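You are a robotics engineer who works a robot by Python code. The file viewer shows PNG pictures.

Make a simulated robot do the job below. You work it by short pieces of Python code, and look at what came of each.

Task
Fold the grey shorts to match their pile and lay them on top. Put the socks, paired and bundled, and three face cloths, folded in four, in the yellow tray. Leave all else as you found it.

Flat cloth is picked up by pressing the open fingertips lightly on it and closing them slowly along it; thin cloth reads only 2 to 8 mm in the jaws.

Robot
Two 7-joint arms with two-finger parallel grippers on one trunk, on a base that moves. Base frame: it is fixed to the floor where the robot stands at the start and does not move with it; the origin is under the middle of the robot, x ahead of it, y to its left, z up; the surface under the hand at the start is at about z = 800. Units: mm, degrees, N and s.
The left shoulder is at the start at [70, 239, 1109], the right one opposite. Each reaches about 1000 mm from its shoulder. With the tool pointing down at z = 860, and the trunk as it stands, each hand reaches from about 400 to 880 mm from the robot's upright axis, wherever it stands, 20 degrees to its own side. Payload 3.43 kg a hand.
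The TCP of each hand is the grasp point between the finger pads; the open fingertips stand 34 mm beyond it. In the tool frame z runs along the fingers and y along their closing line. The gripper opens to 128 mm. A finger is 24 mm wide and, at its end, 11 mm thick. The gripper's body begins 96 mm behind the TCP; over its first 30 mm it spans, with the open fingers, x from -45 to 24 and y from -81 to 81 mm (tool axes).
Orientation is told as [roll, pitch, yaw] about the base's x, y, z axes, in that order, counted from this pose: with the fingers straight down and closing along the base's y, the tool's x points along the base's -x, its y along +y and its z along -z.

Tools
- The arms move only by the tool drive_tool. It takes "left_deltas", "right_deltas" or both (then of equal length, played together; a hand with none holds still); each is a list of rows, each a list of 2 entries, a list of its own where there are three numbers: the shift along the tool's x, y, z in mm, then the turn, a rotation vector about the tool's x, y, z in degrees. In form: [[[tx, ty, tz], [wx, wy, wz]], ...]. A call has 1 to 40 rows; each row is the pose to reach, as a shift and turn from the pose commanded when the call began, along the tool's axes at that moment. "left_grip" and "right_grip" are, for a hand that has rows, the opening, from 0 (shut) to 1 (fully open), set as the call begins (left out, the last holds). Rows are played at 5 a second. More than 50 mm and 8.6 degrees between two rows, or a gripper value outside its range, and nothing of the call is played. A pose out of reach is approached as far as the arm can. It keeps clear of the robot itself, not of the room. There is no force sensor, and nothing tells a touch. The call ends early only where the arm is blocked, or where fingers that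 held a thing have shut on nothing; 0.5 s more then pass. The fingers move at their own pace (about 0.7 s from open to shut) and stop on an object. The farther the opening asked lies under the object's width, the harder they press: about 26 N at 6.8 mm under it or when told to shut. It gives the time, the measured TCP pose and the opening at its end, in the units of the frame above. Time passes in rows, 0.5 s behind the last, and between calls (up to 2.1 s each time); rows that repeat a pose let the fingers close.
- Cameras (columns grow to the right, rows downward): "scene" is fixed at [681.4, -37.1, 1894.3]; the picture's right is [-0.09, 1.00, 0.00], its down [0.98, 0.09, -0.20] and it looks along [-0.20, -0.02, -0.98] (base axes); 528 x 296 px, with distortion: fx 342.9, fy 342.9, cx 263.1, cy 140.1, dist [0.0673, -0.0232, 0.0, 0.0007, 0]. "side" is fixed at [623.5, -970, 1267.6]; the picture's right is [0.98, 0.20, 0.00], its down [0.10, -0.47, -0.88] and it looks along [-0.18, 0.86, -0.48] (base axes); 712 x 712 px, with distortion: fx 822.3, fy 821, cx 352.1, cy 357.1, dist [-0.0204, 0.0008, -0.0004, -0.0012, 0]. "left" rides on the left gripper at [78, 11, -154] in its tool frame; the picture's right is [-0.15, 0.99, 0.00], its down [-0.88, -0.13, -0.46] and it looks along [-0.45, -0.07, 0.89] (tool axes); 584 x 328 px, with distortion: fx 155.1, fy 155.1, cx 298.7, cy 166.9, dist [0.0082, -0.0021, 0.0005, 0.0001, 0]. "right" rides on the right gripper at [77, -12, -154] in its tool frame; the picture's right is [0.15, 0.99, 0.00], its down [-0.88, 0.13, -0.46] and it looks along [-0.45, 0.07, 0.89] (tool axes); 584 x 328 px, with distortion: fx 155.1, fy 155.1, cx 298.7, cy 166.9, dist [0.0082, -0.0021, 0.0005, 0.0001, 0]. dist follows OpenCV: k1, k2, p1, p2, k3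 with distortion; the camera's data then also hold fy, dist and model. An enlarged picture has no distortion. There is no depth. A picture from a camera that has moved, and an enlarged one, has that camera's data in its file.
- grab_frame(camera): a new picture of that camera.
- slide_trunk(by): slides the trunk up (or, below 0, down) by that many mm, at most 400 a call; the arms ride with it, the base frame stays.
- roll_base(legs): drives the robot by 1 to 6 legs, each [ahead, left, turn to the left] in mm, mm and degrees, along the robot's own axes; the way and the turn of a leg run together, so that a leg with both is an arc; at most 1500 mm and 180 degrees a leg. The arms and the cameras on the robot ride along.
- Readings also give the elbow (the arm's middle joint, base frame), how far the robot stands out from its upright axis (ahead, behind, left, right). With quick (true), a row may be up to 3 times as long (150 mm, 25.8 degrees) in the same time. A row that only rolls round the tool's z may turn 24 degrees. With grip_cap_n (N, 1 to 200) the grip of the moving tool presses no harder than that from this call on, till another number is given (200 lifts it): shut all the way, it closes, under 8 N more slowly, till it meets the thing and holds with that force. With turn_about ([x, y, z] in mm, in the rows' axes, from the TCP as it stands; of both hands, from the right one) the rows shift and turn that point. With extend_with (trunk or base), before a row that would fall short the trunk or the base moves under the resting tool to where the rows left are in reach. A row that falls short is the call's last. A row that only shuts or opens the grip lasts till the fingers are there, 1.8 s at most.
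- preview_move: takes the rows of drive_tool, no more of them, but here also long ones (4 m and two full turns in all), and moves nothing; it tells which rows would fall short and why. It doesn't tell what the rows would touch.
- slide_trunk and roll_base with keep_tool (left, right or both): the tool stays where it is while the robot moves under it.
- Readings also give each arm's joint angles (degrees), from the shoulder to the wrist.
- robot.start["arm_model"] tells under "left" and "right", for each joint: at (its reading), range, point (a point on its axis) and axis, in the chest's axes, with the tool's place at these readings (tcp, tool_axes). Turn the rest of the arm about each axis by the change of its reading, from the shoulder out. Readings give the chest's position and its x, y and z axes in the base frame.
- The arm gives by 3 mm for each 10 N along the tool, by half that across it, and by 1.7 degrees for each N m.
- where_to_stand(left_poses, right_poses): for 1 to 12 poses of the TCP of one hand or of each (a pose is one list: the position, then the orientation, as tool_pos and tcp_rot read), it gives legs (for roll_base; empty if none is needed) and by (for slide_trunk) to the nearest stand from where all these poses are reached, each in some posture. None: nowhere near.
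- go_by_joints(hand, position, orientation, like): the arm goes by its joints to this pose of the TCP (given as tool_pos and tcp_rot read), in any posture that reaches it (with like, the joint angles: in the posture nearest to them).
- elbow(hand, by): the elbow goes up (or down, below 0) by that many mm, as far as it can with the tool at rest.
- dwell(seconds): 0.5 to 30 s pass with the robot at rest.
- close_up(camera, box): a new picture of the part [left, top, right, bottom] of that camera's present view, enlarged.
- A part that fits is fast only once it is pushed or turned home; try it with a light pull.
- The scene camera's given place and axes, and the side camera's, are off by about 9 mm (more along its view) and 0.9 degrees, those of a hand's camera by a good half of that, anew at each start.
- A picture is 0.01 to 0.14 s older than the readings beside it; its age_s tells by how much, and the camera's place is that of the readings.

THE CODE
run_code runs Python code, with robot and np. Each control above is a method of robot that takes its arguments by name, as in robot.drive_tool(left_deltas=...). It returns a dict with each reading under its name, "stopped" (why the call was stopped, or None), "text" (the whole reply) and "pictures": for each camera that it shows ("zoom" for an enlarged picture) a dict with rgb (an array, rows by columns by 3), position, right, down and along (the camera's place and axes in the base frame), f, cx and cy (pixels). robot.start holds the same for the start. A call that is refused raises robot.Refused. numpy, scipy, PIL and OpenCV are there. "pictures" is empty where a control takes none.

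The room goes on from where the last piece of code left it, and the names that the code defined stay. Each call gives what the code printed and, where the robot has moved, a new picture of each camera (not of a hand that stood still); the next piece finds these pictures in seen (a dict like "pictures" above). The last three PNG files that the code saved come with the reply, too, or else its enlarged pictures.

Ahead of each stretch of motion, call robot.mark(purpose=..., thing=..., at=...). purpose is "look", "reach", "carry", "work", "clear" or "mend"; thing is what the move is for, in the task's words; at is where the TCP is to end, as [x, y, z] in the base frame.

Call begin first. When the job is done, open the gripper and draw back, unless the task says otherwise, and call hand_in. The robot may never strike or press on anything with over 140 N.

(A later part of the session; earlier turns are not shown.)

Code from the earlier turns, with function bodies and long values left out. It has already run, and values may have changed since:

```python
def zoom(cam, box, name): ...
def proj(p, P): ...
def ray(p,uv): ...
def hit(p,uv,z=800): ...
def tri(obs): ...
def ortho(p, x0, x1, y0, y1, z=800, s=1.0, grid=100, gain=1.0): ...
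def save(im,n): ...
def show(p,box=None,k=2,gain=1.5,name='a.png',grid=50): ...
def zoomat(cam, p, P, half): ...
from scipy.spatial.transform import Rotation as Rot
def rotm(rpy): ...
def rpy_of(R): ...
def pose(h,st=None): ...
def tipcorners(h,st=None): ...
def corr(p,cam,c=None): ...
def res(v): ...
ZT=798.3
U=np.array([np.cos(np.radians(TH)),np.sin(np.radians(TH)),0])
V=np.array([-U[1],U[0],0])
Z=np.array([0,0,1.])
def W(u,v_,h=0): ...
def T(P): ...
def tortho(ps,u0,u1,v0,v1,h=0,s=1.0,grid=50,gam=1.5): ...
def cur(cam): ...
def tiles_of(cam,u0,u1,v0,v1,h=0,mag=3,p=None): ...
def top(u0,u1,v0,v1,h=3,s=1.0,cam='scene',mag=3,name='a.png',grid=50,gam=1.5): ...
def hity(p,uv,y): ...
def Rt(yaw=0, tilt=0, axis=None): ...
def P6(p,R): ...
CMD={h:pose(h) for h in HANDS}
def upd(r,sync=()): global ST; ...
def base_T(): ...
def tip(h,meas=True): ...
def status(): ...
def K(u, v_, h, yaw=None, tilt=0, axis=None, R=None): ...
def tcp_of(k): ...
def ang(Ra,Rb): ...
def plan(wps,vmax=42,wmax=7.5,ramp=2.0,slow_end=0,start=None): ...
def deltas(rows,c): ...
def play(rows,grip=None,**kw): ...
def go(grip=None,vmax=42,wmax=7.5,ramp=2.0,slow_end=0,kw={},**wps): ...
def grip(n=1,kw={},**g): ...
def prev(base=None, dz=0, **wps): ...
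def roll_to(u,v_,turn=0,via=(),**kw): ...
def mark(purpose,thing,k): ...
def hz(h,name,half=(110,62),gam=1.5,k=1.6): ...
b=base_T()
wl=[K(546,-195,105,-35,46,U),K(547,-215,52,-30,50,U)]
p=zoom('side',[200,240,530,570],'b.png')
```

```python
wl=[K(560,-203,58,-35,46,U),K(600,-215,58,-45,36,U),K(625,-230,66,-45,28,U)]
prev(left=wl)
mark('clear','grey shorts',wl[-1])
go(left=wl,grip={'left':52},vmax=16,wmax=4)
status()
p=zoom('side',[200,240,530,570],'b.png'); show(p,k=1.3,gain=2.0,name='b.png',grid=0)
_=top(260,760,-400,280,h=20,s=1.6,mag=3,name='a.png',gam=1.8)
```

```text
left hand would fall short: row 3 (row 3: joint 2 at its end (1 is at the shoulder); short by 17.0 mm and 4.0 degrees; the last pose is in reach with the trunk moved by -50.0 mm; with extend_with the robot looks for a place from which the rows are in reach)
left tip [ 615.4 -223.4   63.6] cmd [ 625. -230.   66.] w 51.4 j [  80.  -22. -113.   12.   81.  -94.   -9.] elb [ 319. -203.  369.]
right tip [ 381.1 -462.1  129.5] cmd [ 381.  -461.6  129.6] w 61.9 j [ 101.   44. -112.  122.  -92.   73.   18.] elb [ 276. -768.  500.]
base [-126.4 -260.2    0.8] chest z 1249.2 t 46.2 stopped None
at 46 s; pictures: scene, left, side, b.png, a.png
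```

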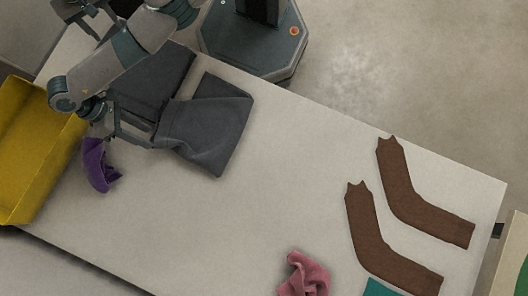

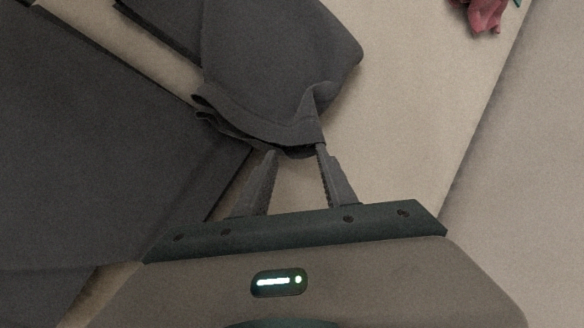

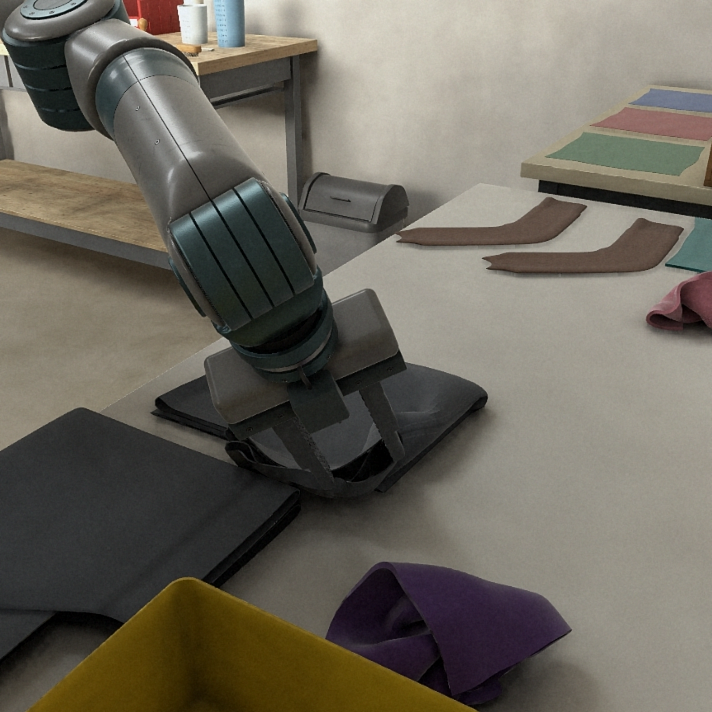

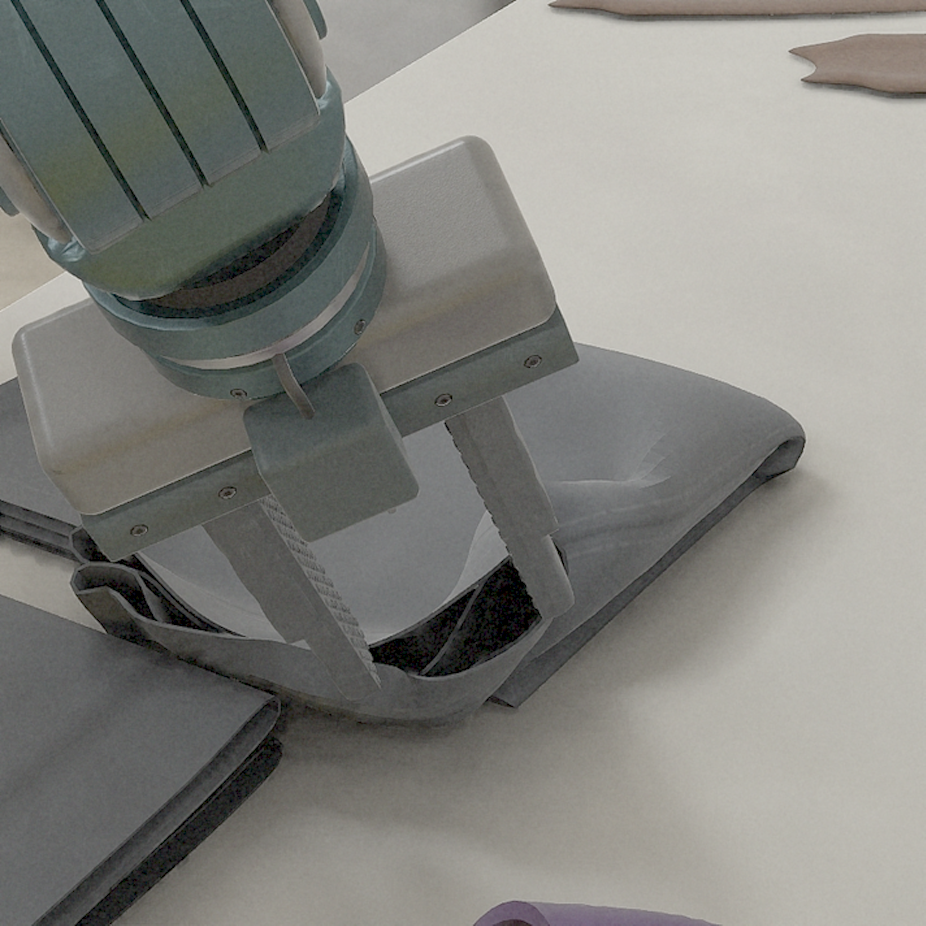

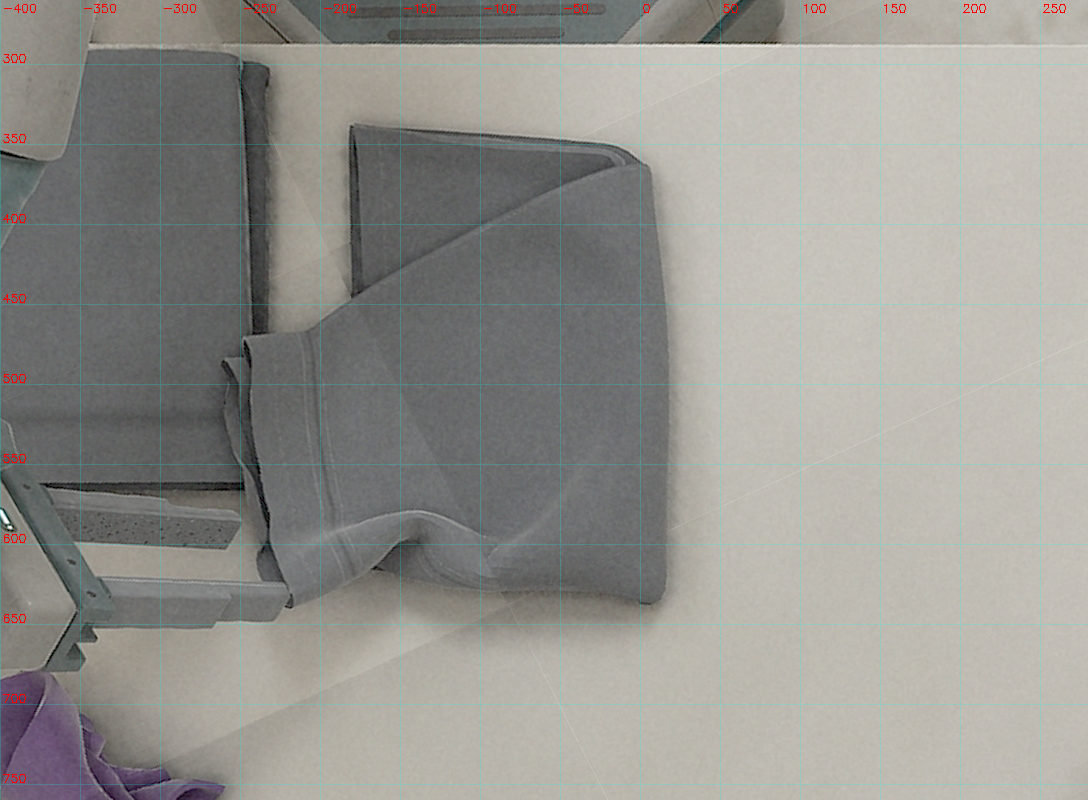

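```python
CMD['left']=pose('left')
def prev(base=None,dz=0,quiet=False,**wps):
    b0=base_T(); b=base or b0
    Rz=Rot.from_euler('z',b0[2]-b[2],degrees=True).as_matrix()
    a={}
    for h,ks in wps.items():
        rows=[]
        for k in ks:
            p,R=tcp_of(k); rows.append((Rz@(p-W(b[0],b[1],0))+W(b0[0],b0[1],0)-Z*dz,Rz@R))
        a[h+'_deltas']=deltas(rows,CMD[h])
    r=robot.preview_move(**a); ok='every row is in reach' in r['text']
    if not(ok and quiet): print(r['text'])
    return ok
def go(grip=None,vmax=42,wmax=7.5,ramp=2.0,slow_end=0,kw={},**wps):
    rows=plan(wps,vmax,wmax,ramp,slow_end); N=len(next(iter(rows.values())))
    idx=np.unique(np.linspace(0,N-1,min(N,40)).round().astype(int))
    t=robot.preview_move(**{h+'_deltas':deltas([rows[h][i] for i in idx],CMD[h]) for h in rows})['text']
    if 'every row is in reach' not in t: raise RuntimeError('not played: '+t)
    return play(rows,grip,**kw)
wl=[K(625,-225,52,-55,12,U),K(636,-238,40,-60,4,U),K(636,-256,44,-60,0,U)]
mark('work','grey shorts, unroll waist corner',wl[-1])
go(left=wl,vmax=16,wmax=5)
status()
p=zoom('side',[200,240,530,570],'b.png'); show(p,k=1.3,gain=2.0,name='b.png',grid=0)
_=top(260,760,-400,280,h=20,s=1.6,mag=3,name='a.png',gam=1.8)
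```

```text
left tip [ 633.9 -255.    44.1] cmd [ 636. -256.   44.] w 51.4 j [  82.   -2. -100.   41.   92.  -78.  -18.] elb [363. -58. 387.]
right tip [ 381.1 -462.2  129.5] cmd [ 381.  -461.6  129.6] w 61.9 j [ 101.   44. -112.  122.  -92.   73.   18.] elb [ 275. -768.  500.]
base [-126.4 -260.2    0.8] chest z 1248.4 t 49.5 stopped None
at 49 s; pictures: scene, left, side, b.png, a.png
```

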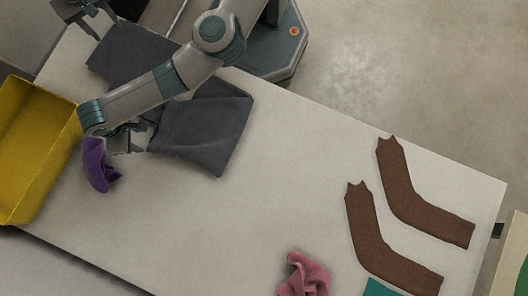

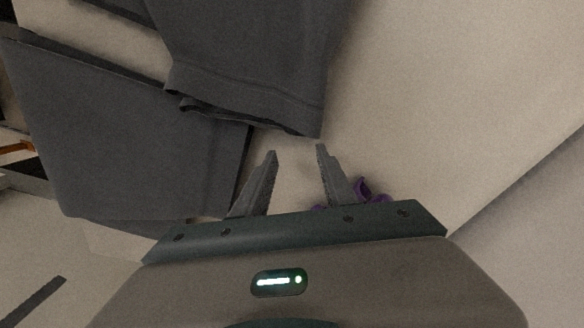

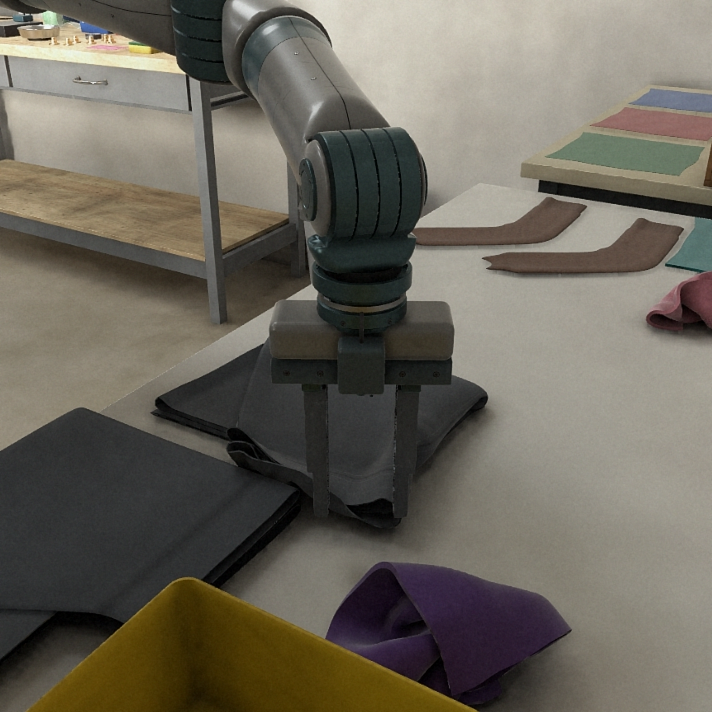

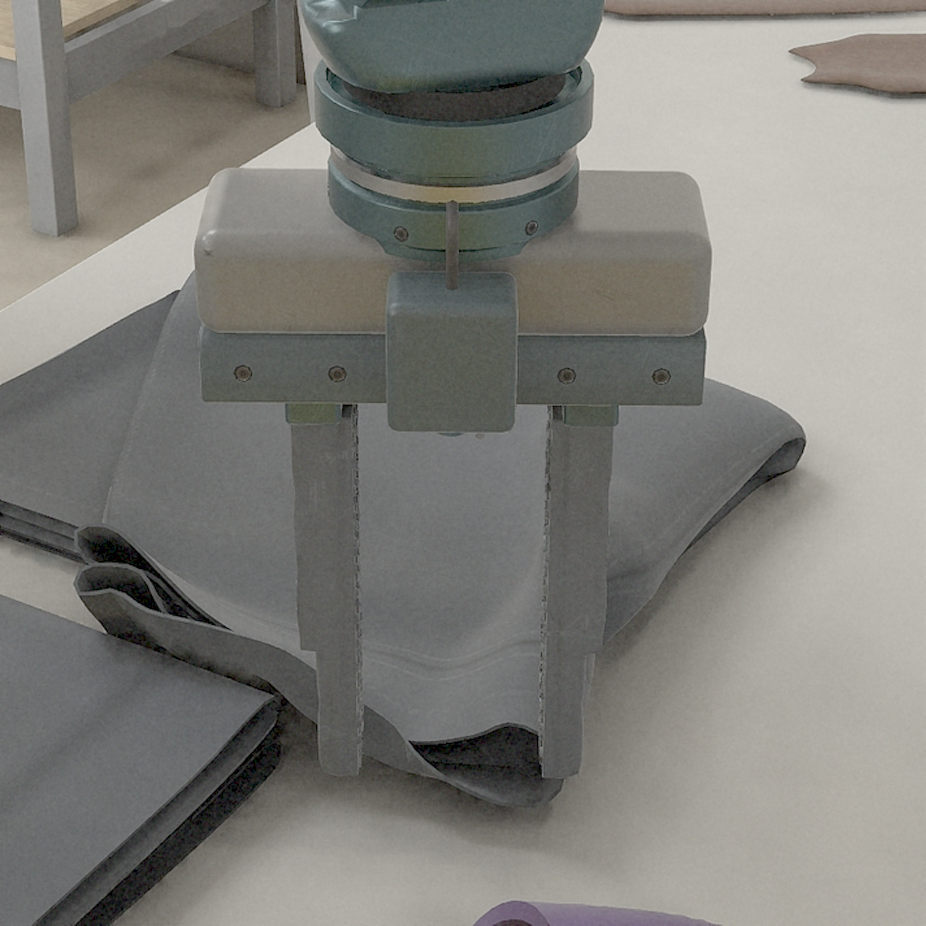

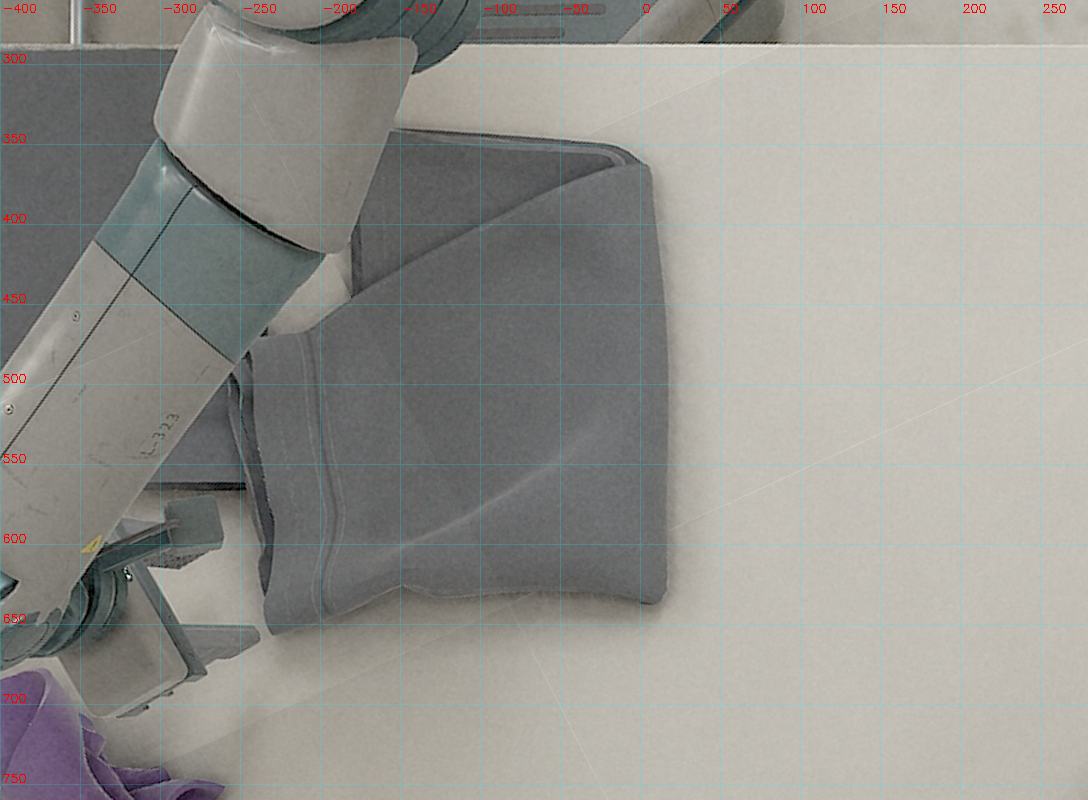

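```python
CMD['left']=pose('left'); CMD['right']=pose('right')
kl=K(601,-14,5,-180,-7,U); kr=K(399,-20,5,-180,-7,U)
mark('reach','grey shorts, folded edge',kl)
go(left=[K(630,-225,95,-80),K(601,-14,65,-180,-7,U),kl],right=[K(385,-380,130,-130),K(399,-20,65,-180,-7,U),kr],grip={'left':72,'right':72},slow_end=4)
status()
save(np.vstack([hz('left',None,(80,45),gam=2),hz('right',None,(80,45),gam=2)]),'a.png')
```

```text
left tip [600.8 -12.5   7.9] cmd [601. -14.   5.] w 71.5 j [  79.   31.  -98.   66.   93.  -70. -147.] elb [313. 181. 373.]
right tip [399.  -18.3   7.5] cmd [399. -20.   5.] w 71.5 j [  83.  -23. -112.   59.  -87.   77.   83.] elb [ 322. -297.  392.]
base [-126.4 -260.2    0.8] chest z 1248.6 t 54.1 stopped None
at 54 s; pictures: scene, right, left, side, a.png
```

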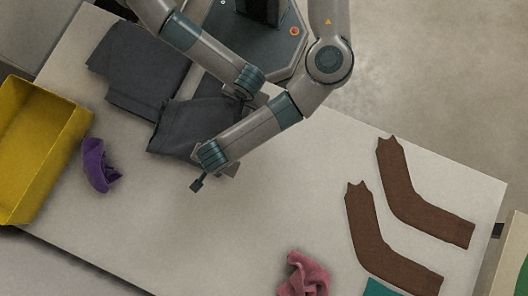

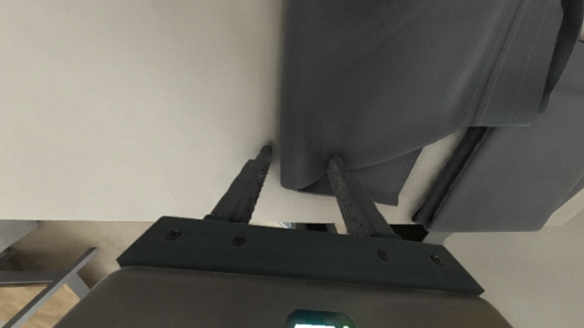

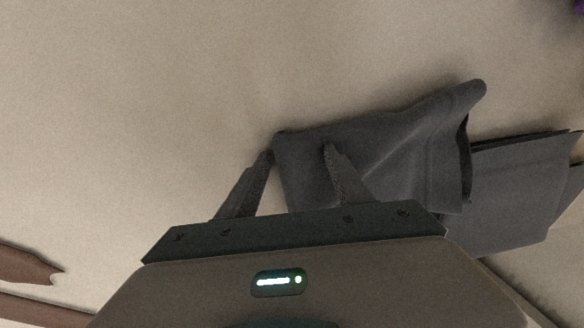

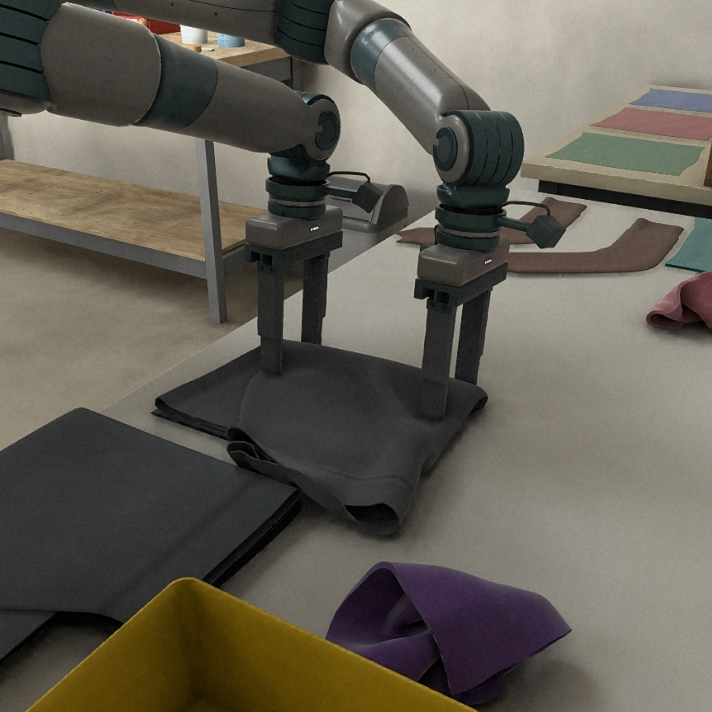

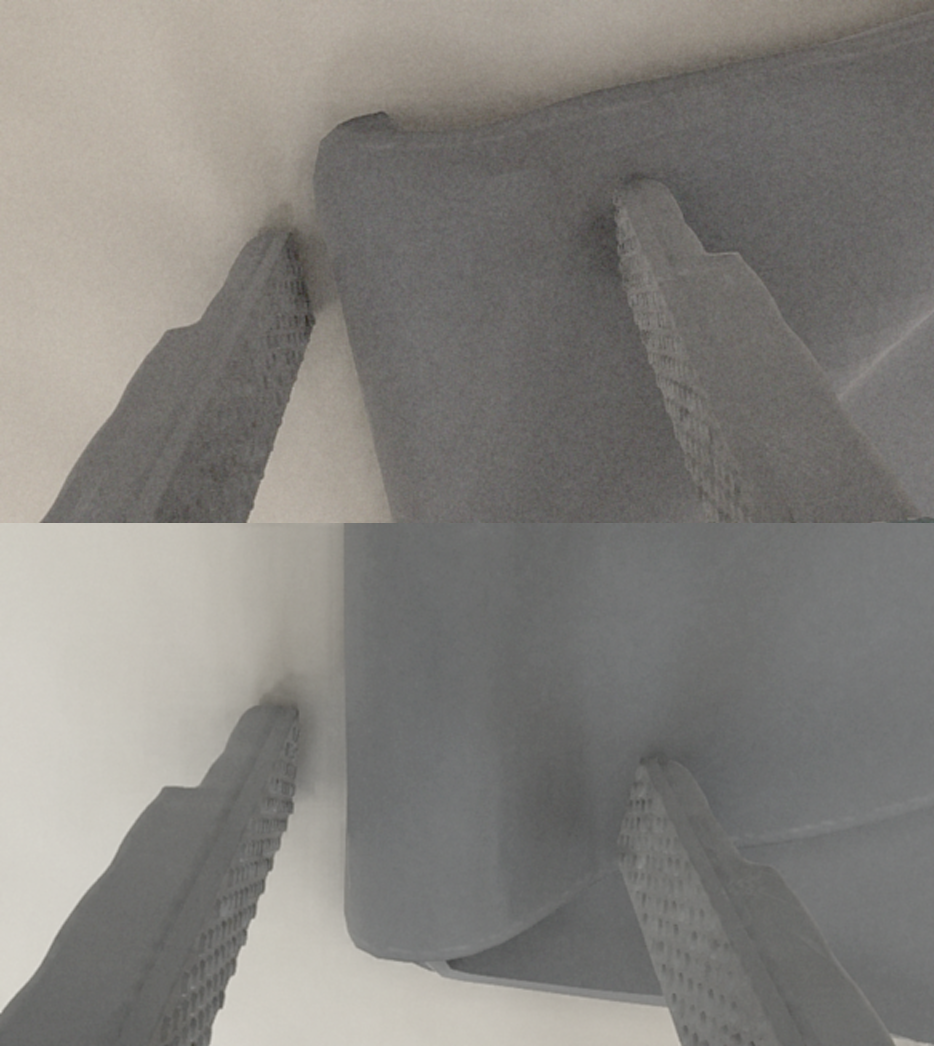

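```python
mark('work','grey shorts, pinch folded edge',kl)
grip(7,left=0,right=0,kw={'grip_cap_n':30})
status()
save(np.vstack([hz('left',None,(80,45),gam=2),hz('right',None,(80,45),gam=2)]),'a.png')
p=zoom('side',[200,240,530,570],'b.png'); show(p,k=1.3,gain=2.0,name='b.png',grid=0)
```

```text
left tip [600.9 -12.7   9.6] cmd [601. -14.   5.] w 10.9 j [  79.   31.  -97.   66.   93.  -70. -147.] elb [313. 181. 373.]
right tip [400.3 -18.1   9.5] cmd [399. -20.   5.] w 13.0 j [  83.  -23. -112.   59.  -87.   77.   83.] elb [ 322. -297.  393.]
base [-126.4 -260.2    0.8] chest z 1248.4 t 56.5 stopped None
at 57 s; pictures: scene, right, left, side, a.png, b.png
```

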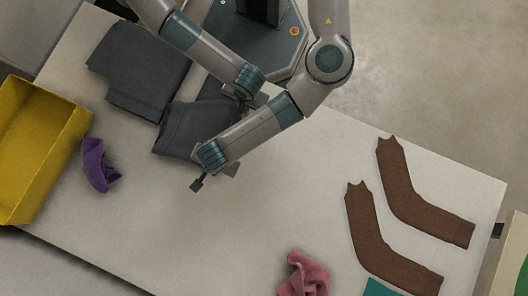

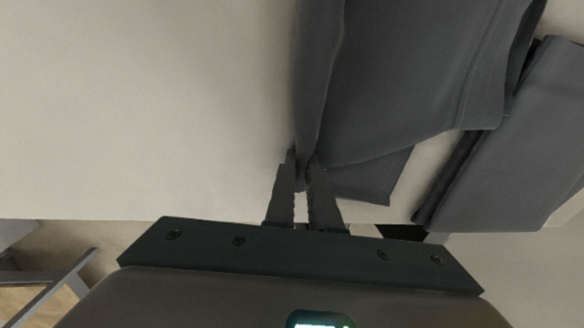

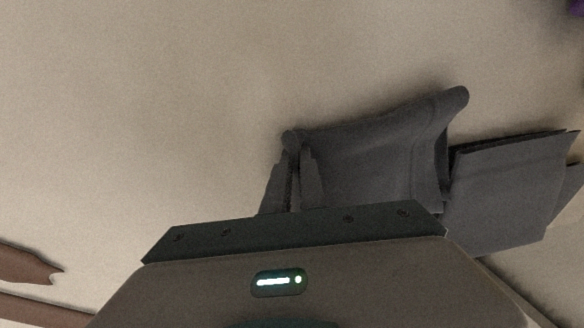

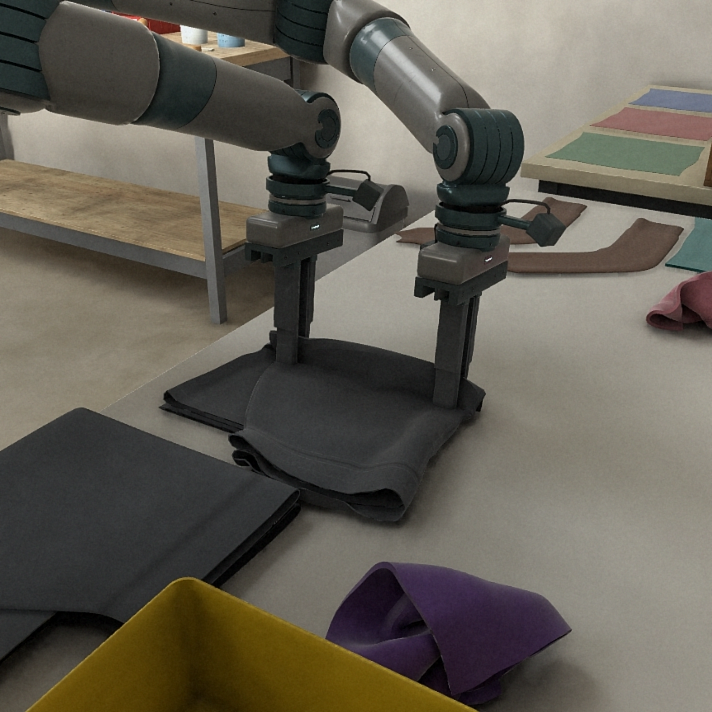

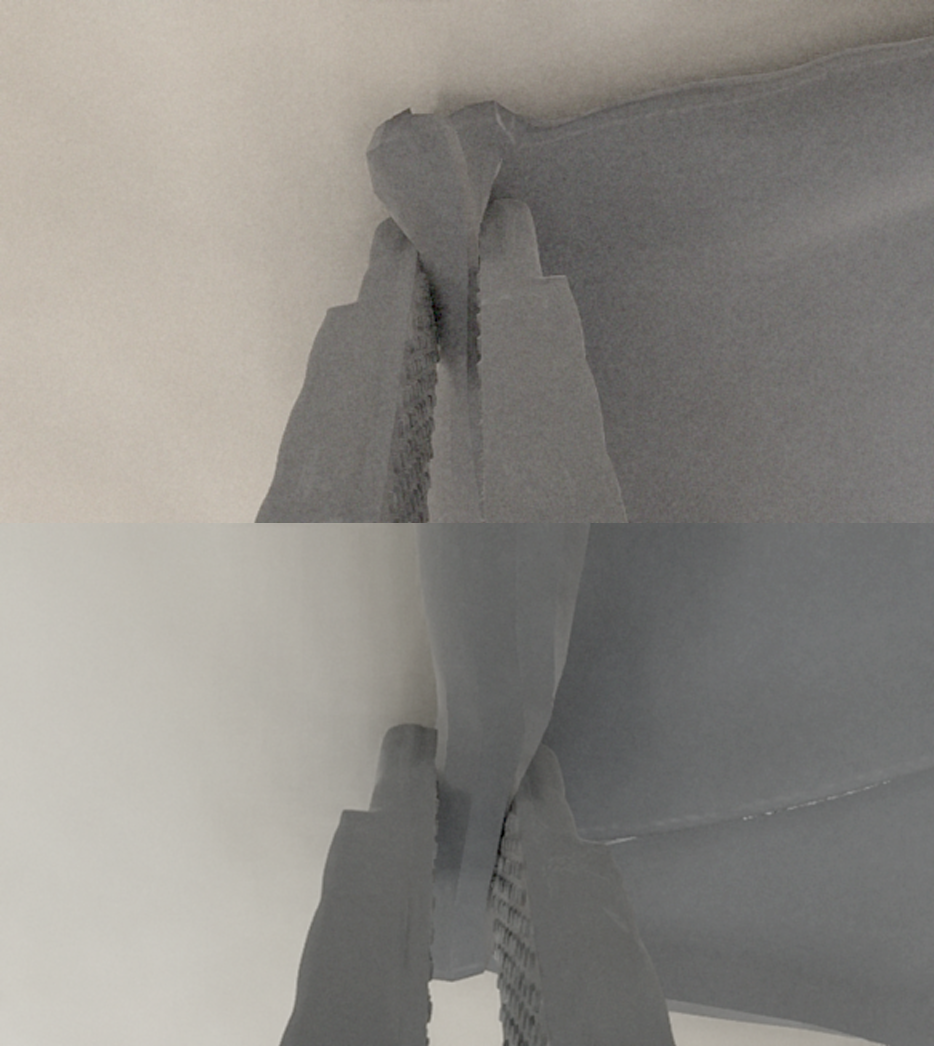

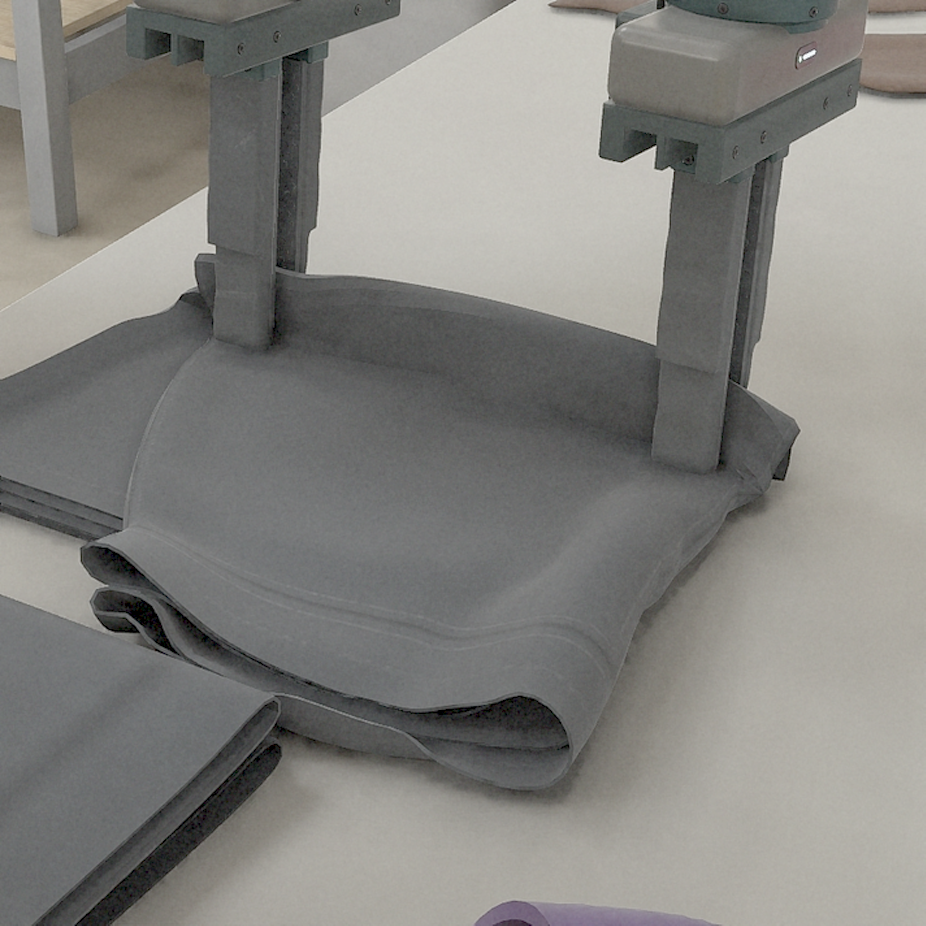

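```python
def pair(cu,cv,h,a,half,tilt=0,yaw0=-180):
    d=np.array([np.cos(np.radians(a)),np.sin(np.radians(a))]); ax=U*d[0]+V*d[1]
    return K(cu+half*d[0],cv+half*d[1],h,yaw0+a,tilt,ax),K(cu-half*d[0],cv-half*d[1],h,yaw0+a,tilt,ax)
path=[pair(500,-40,65,1.5,100,-4),pair(502,-115,185,5,100),pair(515,-190,262,25,100),pair(540,-280,285,55,100),pair(562,-350,285,80,100),pair(568,-378,280,90,100)]
fin=[pair(450,-378,150,90,100,-20),pair(345,-378,50,90,100,-38)]
prev(left=[p[0] for p in path+fin],right=[p[1] for p in path+fin])
mark('carry','grey shorts',fin[-1][0])
go(left=[p[0] for p in path],right=[p[1] for p in path],vmax=28,wmax=6,ramp=4)
status()
p=zoom('side',[0,100,500,600],'b.png'); show(p,k=1.3,gain=2.0,name='b.png',grid=0)
```

```text
right hand would fall short: row 8 (row 8: joint 4 at its end (1 is at the shoulder); short by 33.0 mm and 4.0 degrees; the last pose is in reach with the trunk moved by 50.0 mm; with extend_with the robot looks for a place from which the rows are in reach)
left tip [ 567.6 -277.1  279.5] cmd [ 568. -278.  280.] w 8.2 j [103.   6. -98.  66. 104. -89. -31.] elb [359.  -2. 547.]
right tip [ 567.7 -477.3  279.9] cmd [ 568. -478.  280.] w 7.9 j [102.  34. -94.  82. -81.  94. -41.] elb [ 315. -705.  524.]
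base [-126.4 -260.2    0.8] chest z 1248.7 t 63.3 stopped None
at 63 s; pictures: scene, right, left, side, b.png
```

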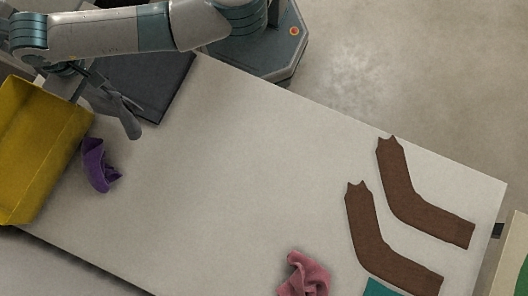

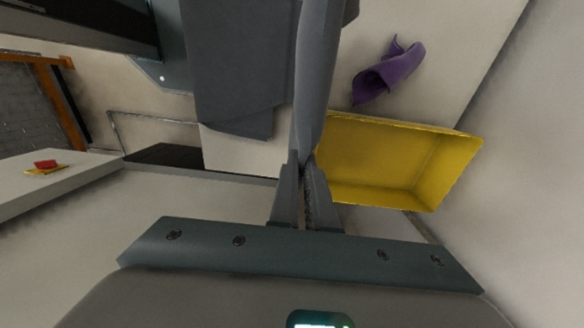

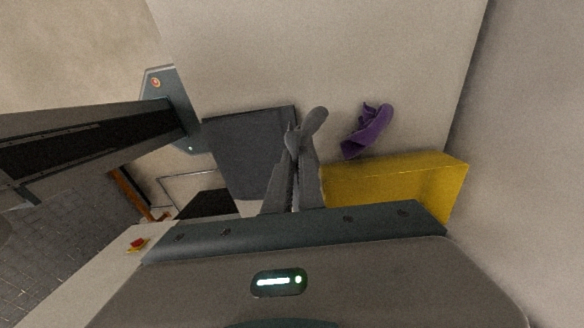

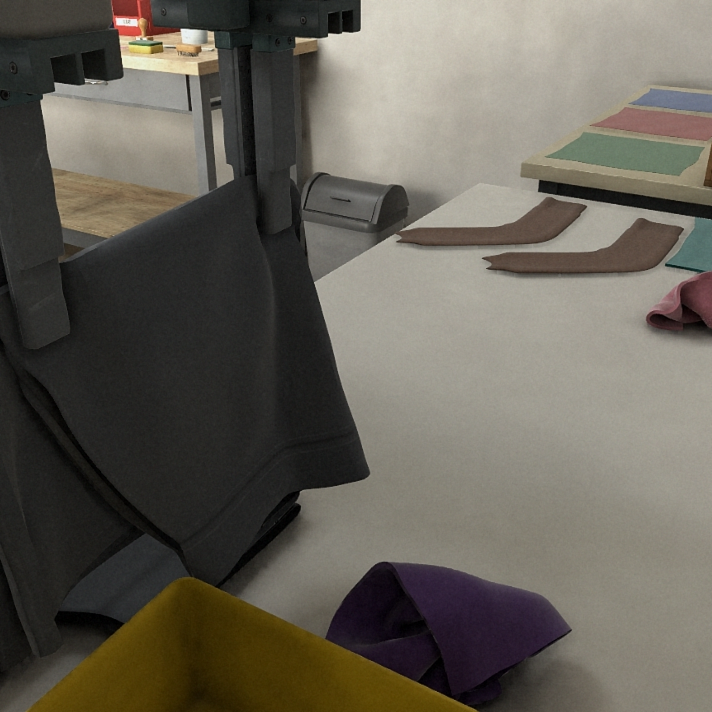

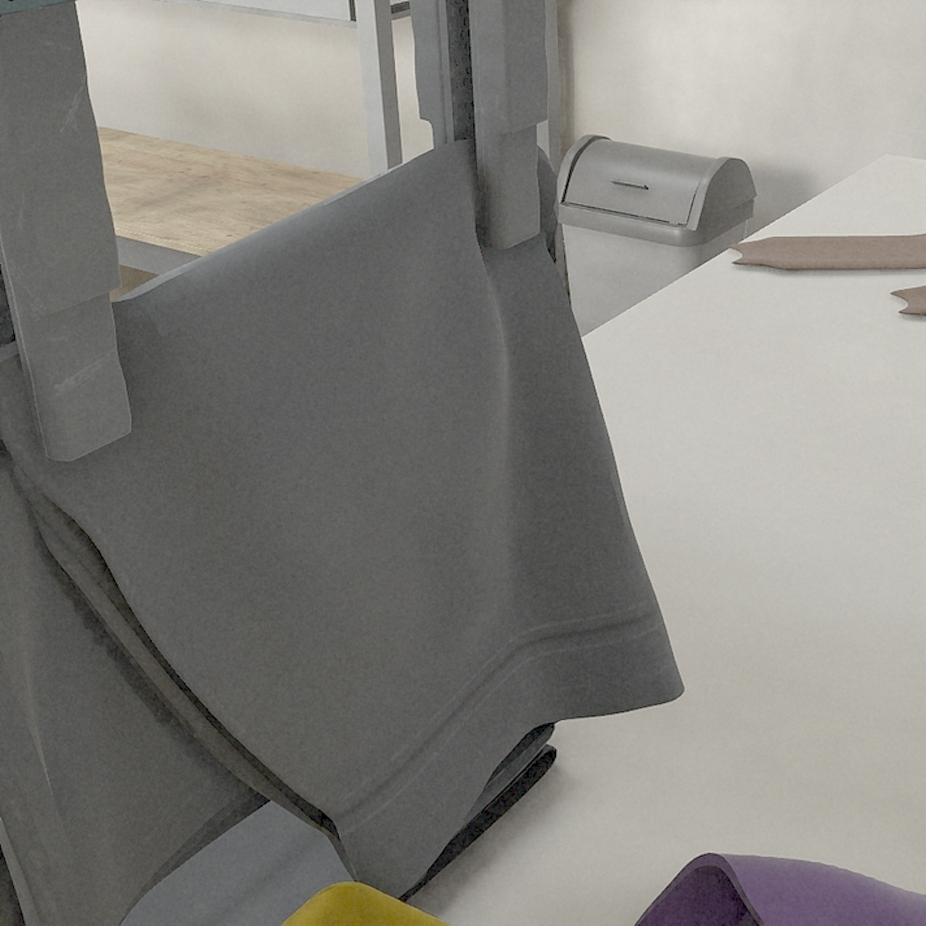

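```python
sd=corr(cur('side'),'side'); sc=corr(cur('scene'),'scene'); lc=corr(cur('left'),'left')
def triT(obs):
    X,e=tri(obs); return np.round(T(X),1),np.round(e,1)
print(triT([(sd,(369,475)),(sc,(138,139))]))
print(triT([(sd,(369,475)),(lc,(324,108))]))
for tl in (25,30,34):
    fin=[pair(450,-378,150,90,100,-15),pair(335,-378,46,90,100,-tl),pair(300,-378,56,90,100,-tl+8),pair(295,-378,100,90,100,-5)]
    print(tl); prev(left=[p[0] for p in fin],right=[p[1] for p in fin])
p=zoom('scene',[40,40,200,160],'a.png'); show(p,k=2.4,gain=2.0,name='a.png',grid=0)
save(np.vstack([hz('left',None,(110,62),gam=2),hz('right',None,(200,112),gam=2)]),'b.png')
```

```text
(array([ 634.7, -248.6,   73.5]), array([2.1, 2.1]))
(array([ 635.4, -249.8,   73.8]), array([2., 2.]))
25
right hand would fall short: row 3 (row 3: joint 4 at its end (1 is at the shoulder); short by 18.0 mm and 4.0 degrees; another posture of the arm reaches the last pose; with extend_with the robot looks for a place from which the rows are in reach)
30
right hand would fall short: row 2, 3, 4 (row 2: joint 4 at its end (1 is at the shoulder); short by 14.0 mm and 1.0 degrees; another posture of the arm reaches the last pose; with extend_with the robot looks for a place from which the rows are in reach)
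34
right hand would fall short: row 2, 3, 4 (row 2: joint 4 at its end (1 is at the shoulder); short by 29.0 mm and 3.0 degrees; another posture of the arm reaches the last pose; with extend_with the robot looks for a place from which the rows are in reach)
at 66 s; pictures: scene, side, a.png, b.png
```

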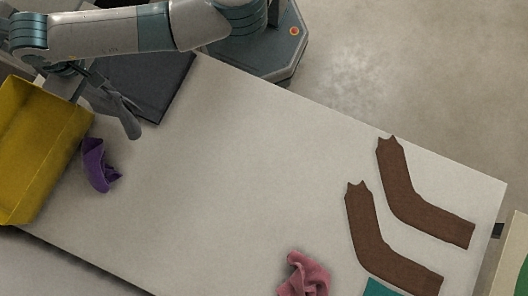

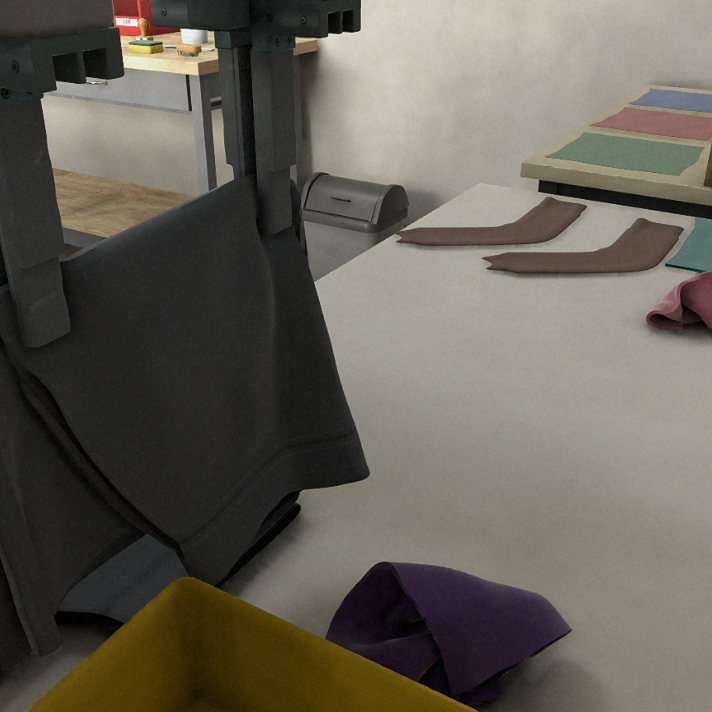

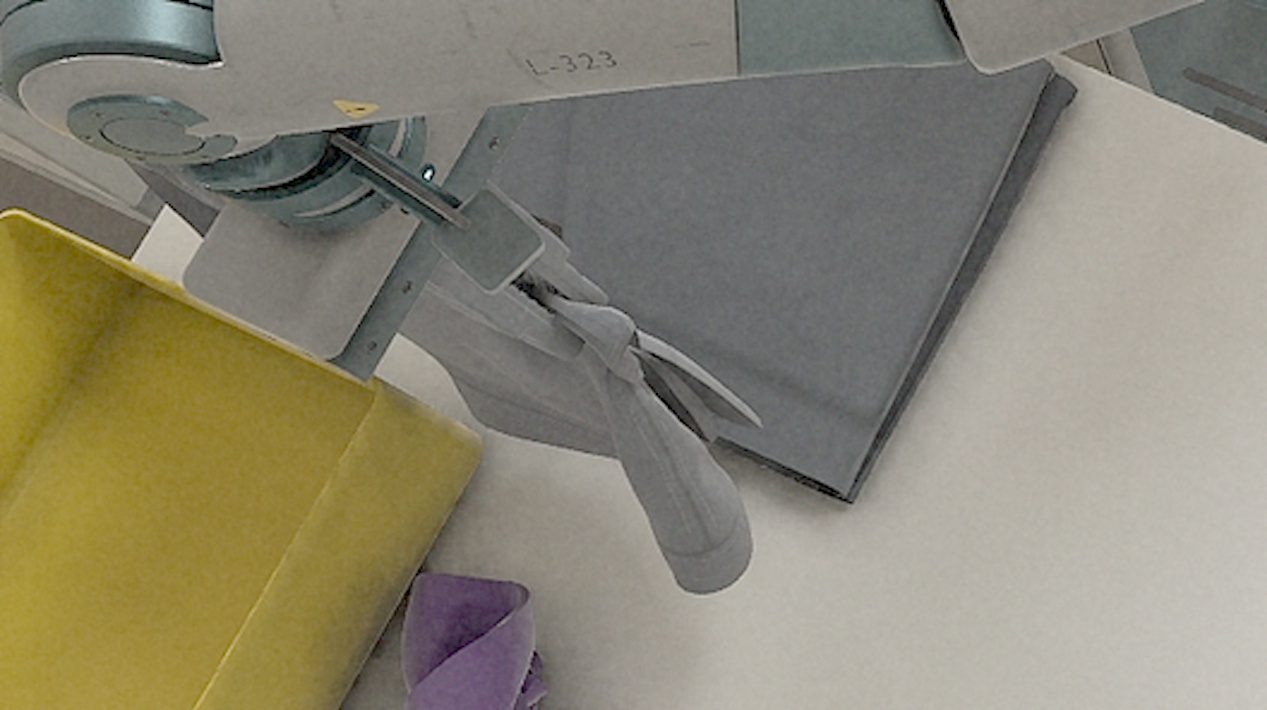

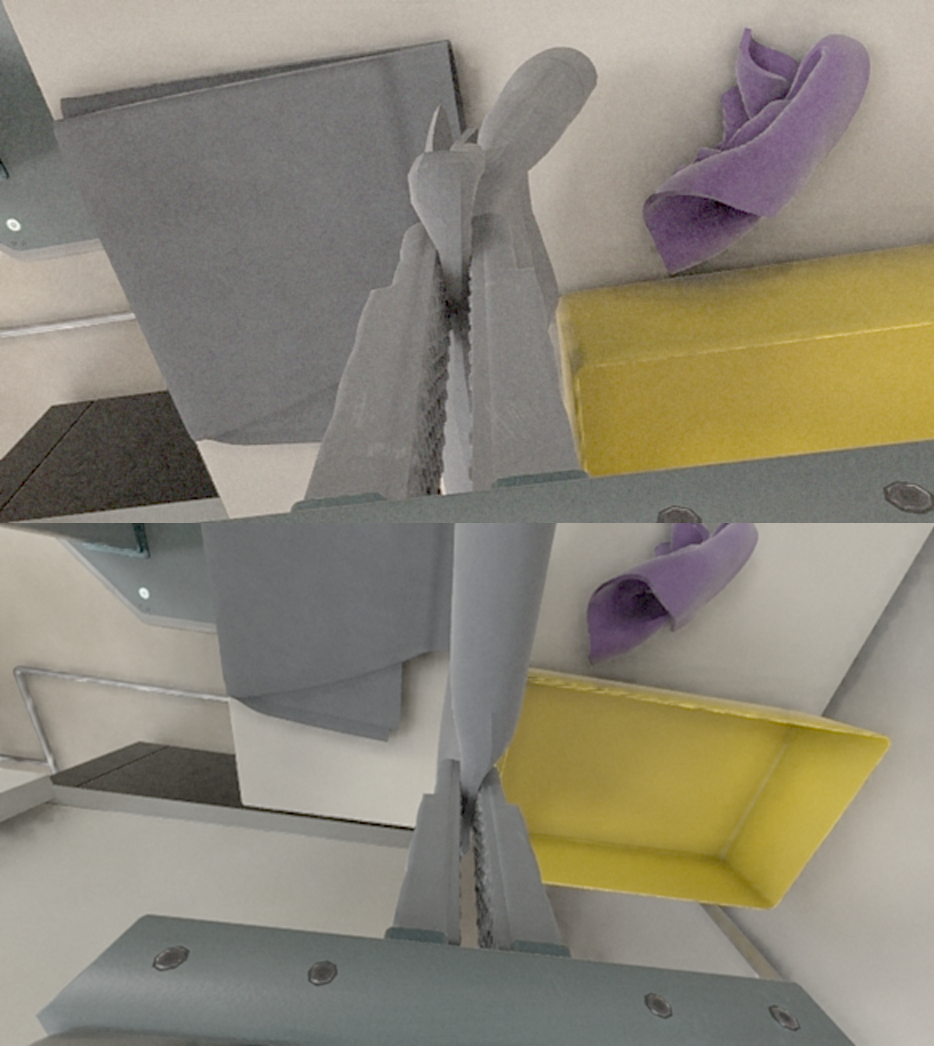

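```python
pt=hit(sc,proj(sc,W(562,-240,25)),ZT+25)
for uv in [(297,489),(80,407)]:
    d=ray(sd,uv)
    print([ (h,np.round(T(hit(sd,uv,ZT+h))[:2])) for h in (20,25,30,35)])
print([ (h,np.round(T(hit(sc,proj(sc,W(562,-239,25)),ZT+h))[:2]),np.round(T(hit(sc,proj(sc,W(297,-252,25)),ZT+h))[:2])) for h in (20,25,30,35)])
for tl in (24,27):
    fin=[pair(450,-378,140,90,100,-15),pair(333,-378,44,90,100,-tl),pair(315,-378,62,90,100,-tl+12),pair(315,-378,110,90,100,0)]
    print(tl); prev(left=[p[0] for p in fin],right=[p[1] for p in fin])
```

```text
[(20, array([ 556., -236.])), (25, array([ 560., -241.])), (30, array([ 564., -247.])), (35, array([ 568., -252.]))]
[(20, array([ 283., -237.])), (25, array([ 290., -243.])), (30, array([ 297., -248.])), (35, array([ 304., -254.]))]
[(20, array([ 562., -241.]), array([ 295., -254.])), (25, array([ 562., -239.]), array([ 297., -252.])), (30, array([ 562., -237.]), array([ 299., -250.])), (35, array([ 563., -235.]), array([ 300., -248.]))]
24
every row is in reach
27
every row is in reach
at 67 s; pictures: scene, side
```

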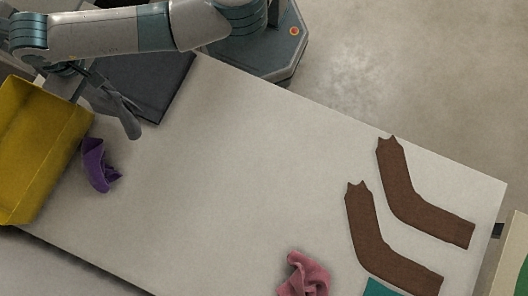

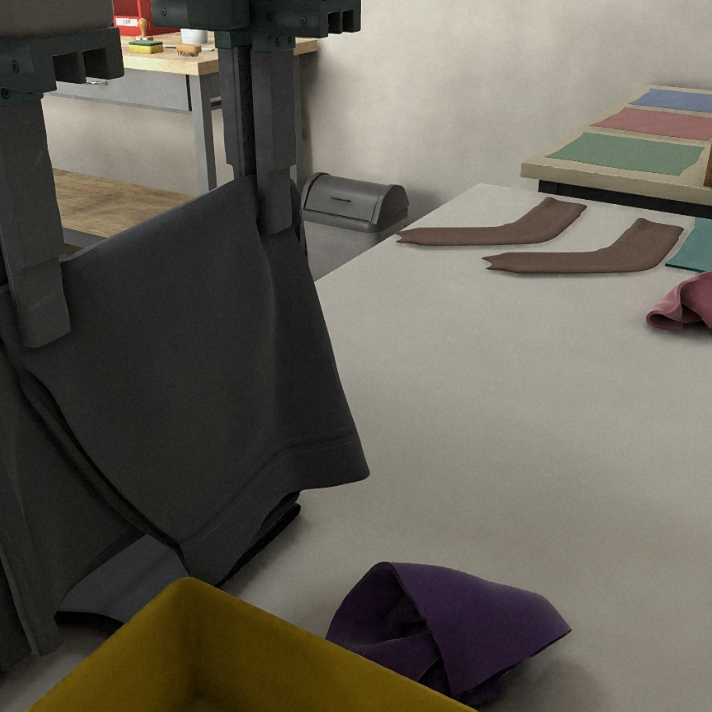

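```python
fin=[pair(566,-379,243,90,100,-2),pair(495,-380,178,90,100,-10),pair(400,-380,92,90,100,-21),pair(334,-380,47,90,100,-27)]
mark('carry','grey shorts',fin[-1][0])
go(left=[p[0] for p in fin],right=[p[1] for p in fin],vmax=22,slow_end=3)
status()
p=zoom('side',[0,300,400,700],'b.png'); show(p,k=1.3,gain=2.0,name='b.png',grid=0)
_=top(230,650,-620,-170,h=35,s=2.2,mag=4,name='a.png',gam=2)
```

```text
left tip [ 334.4 -279.7   47.3] cmd [ 334. -280.   47.] w 8.2 j [  88.    4. -119.  128.   48.  -86.   42.] elb [368. -12. 423.]
right tip [ 336.4 -479.    48. ] cmd [ 334. -480.   47.] w 8.4 j [  75.   51. -109.  144. -148.   86.   12.] elb [ 230. -807.  362.]
base [-126.4 -260.2    0.8] chest z 1247.9 t 71.4 stopped None
at 71 s; pictures: scene, right, left, side, b.png, a.png
```

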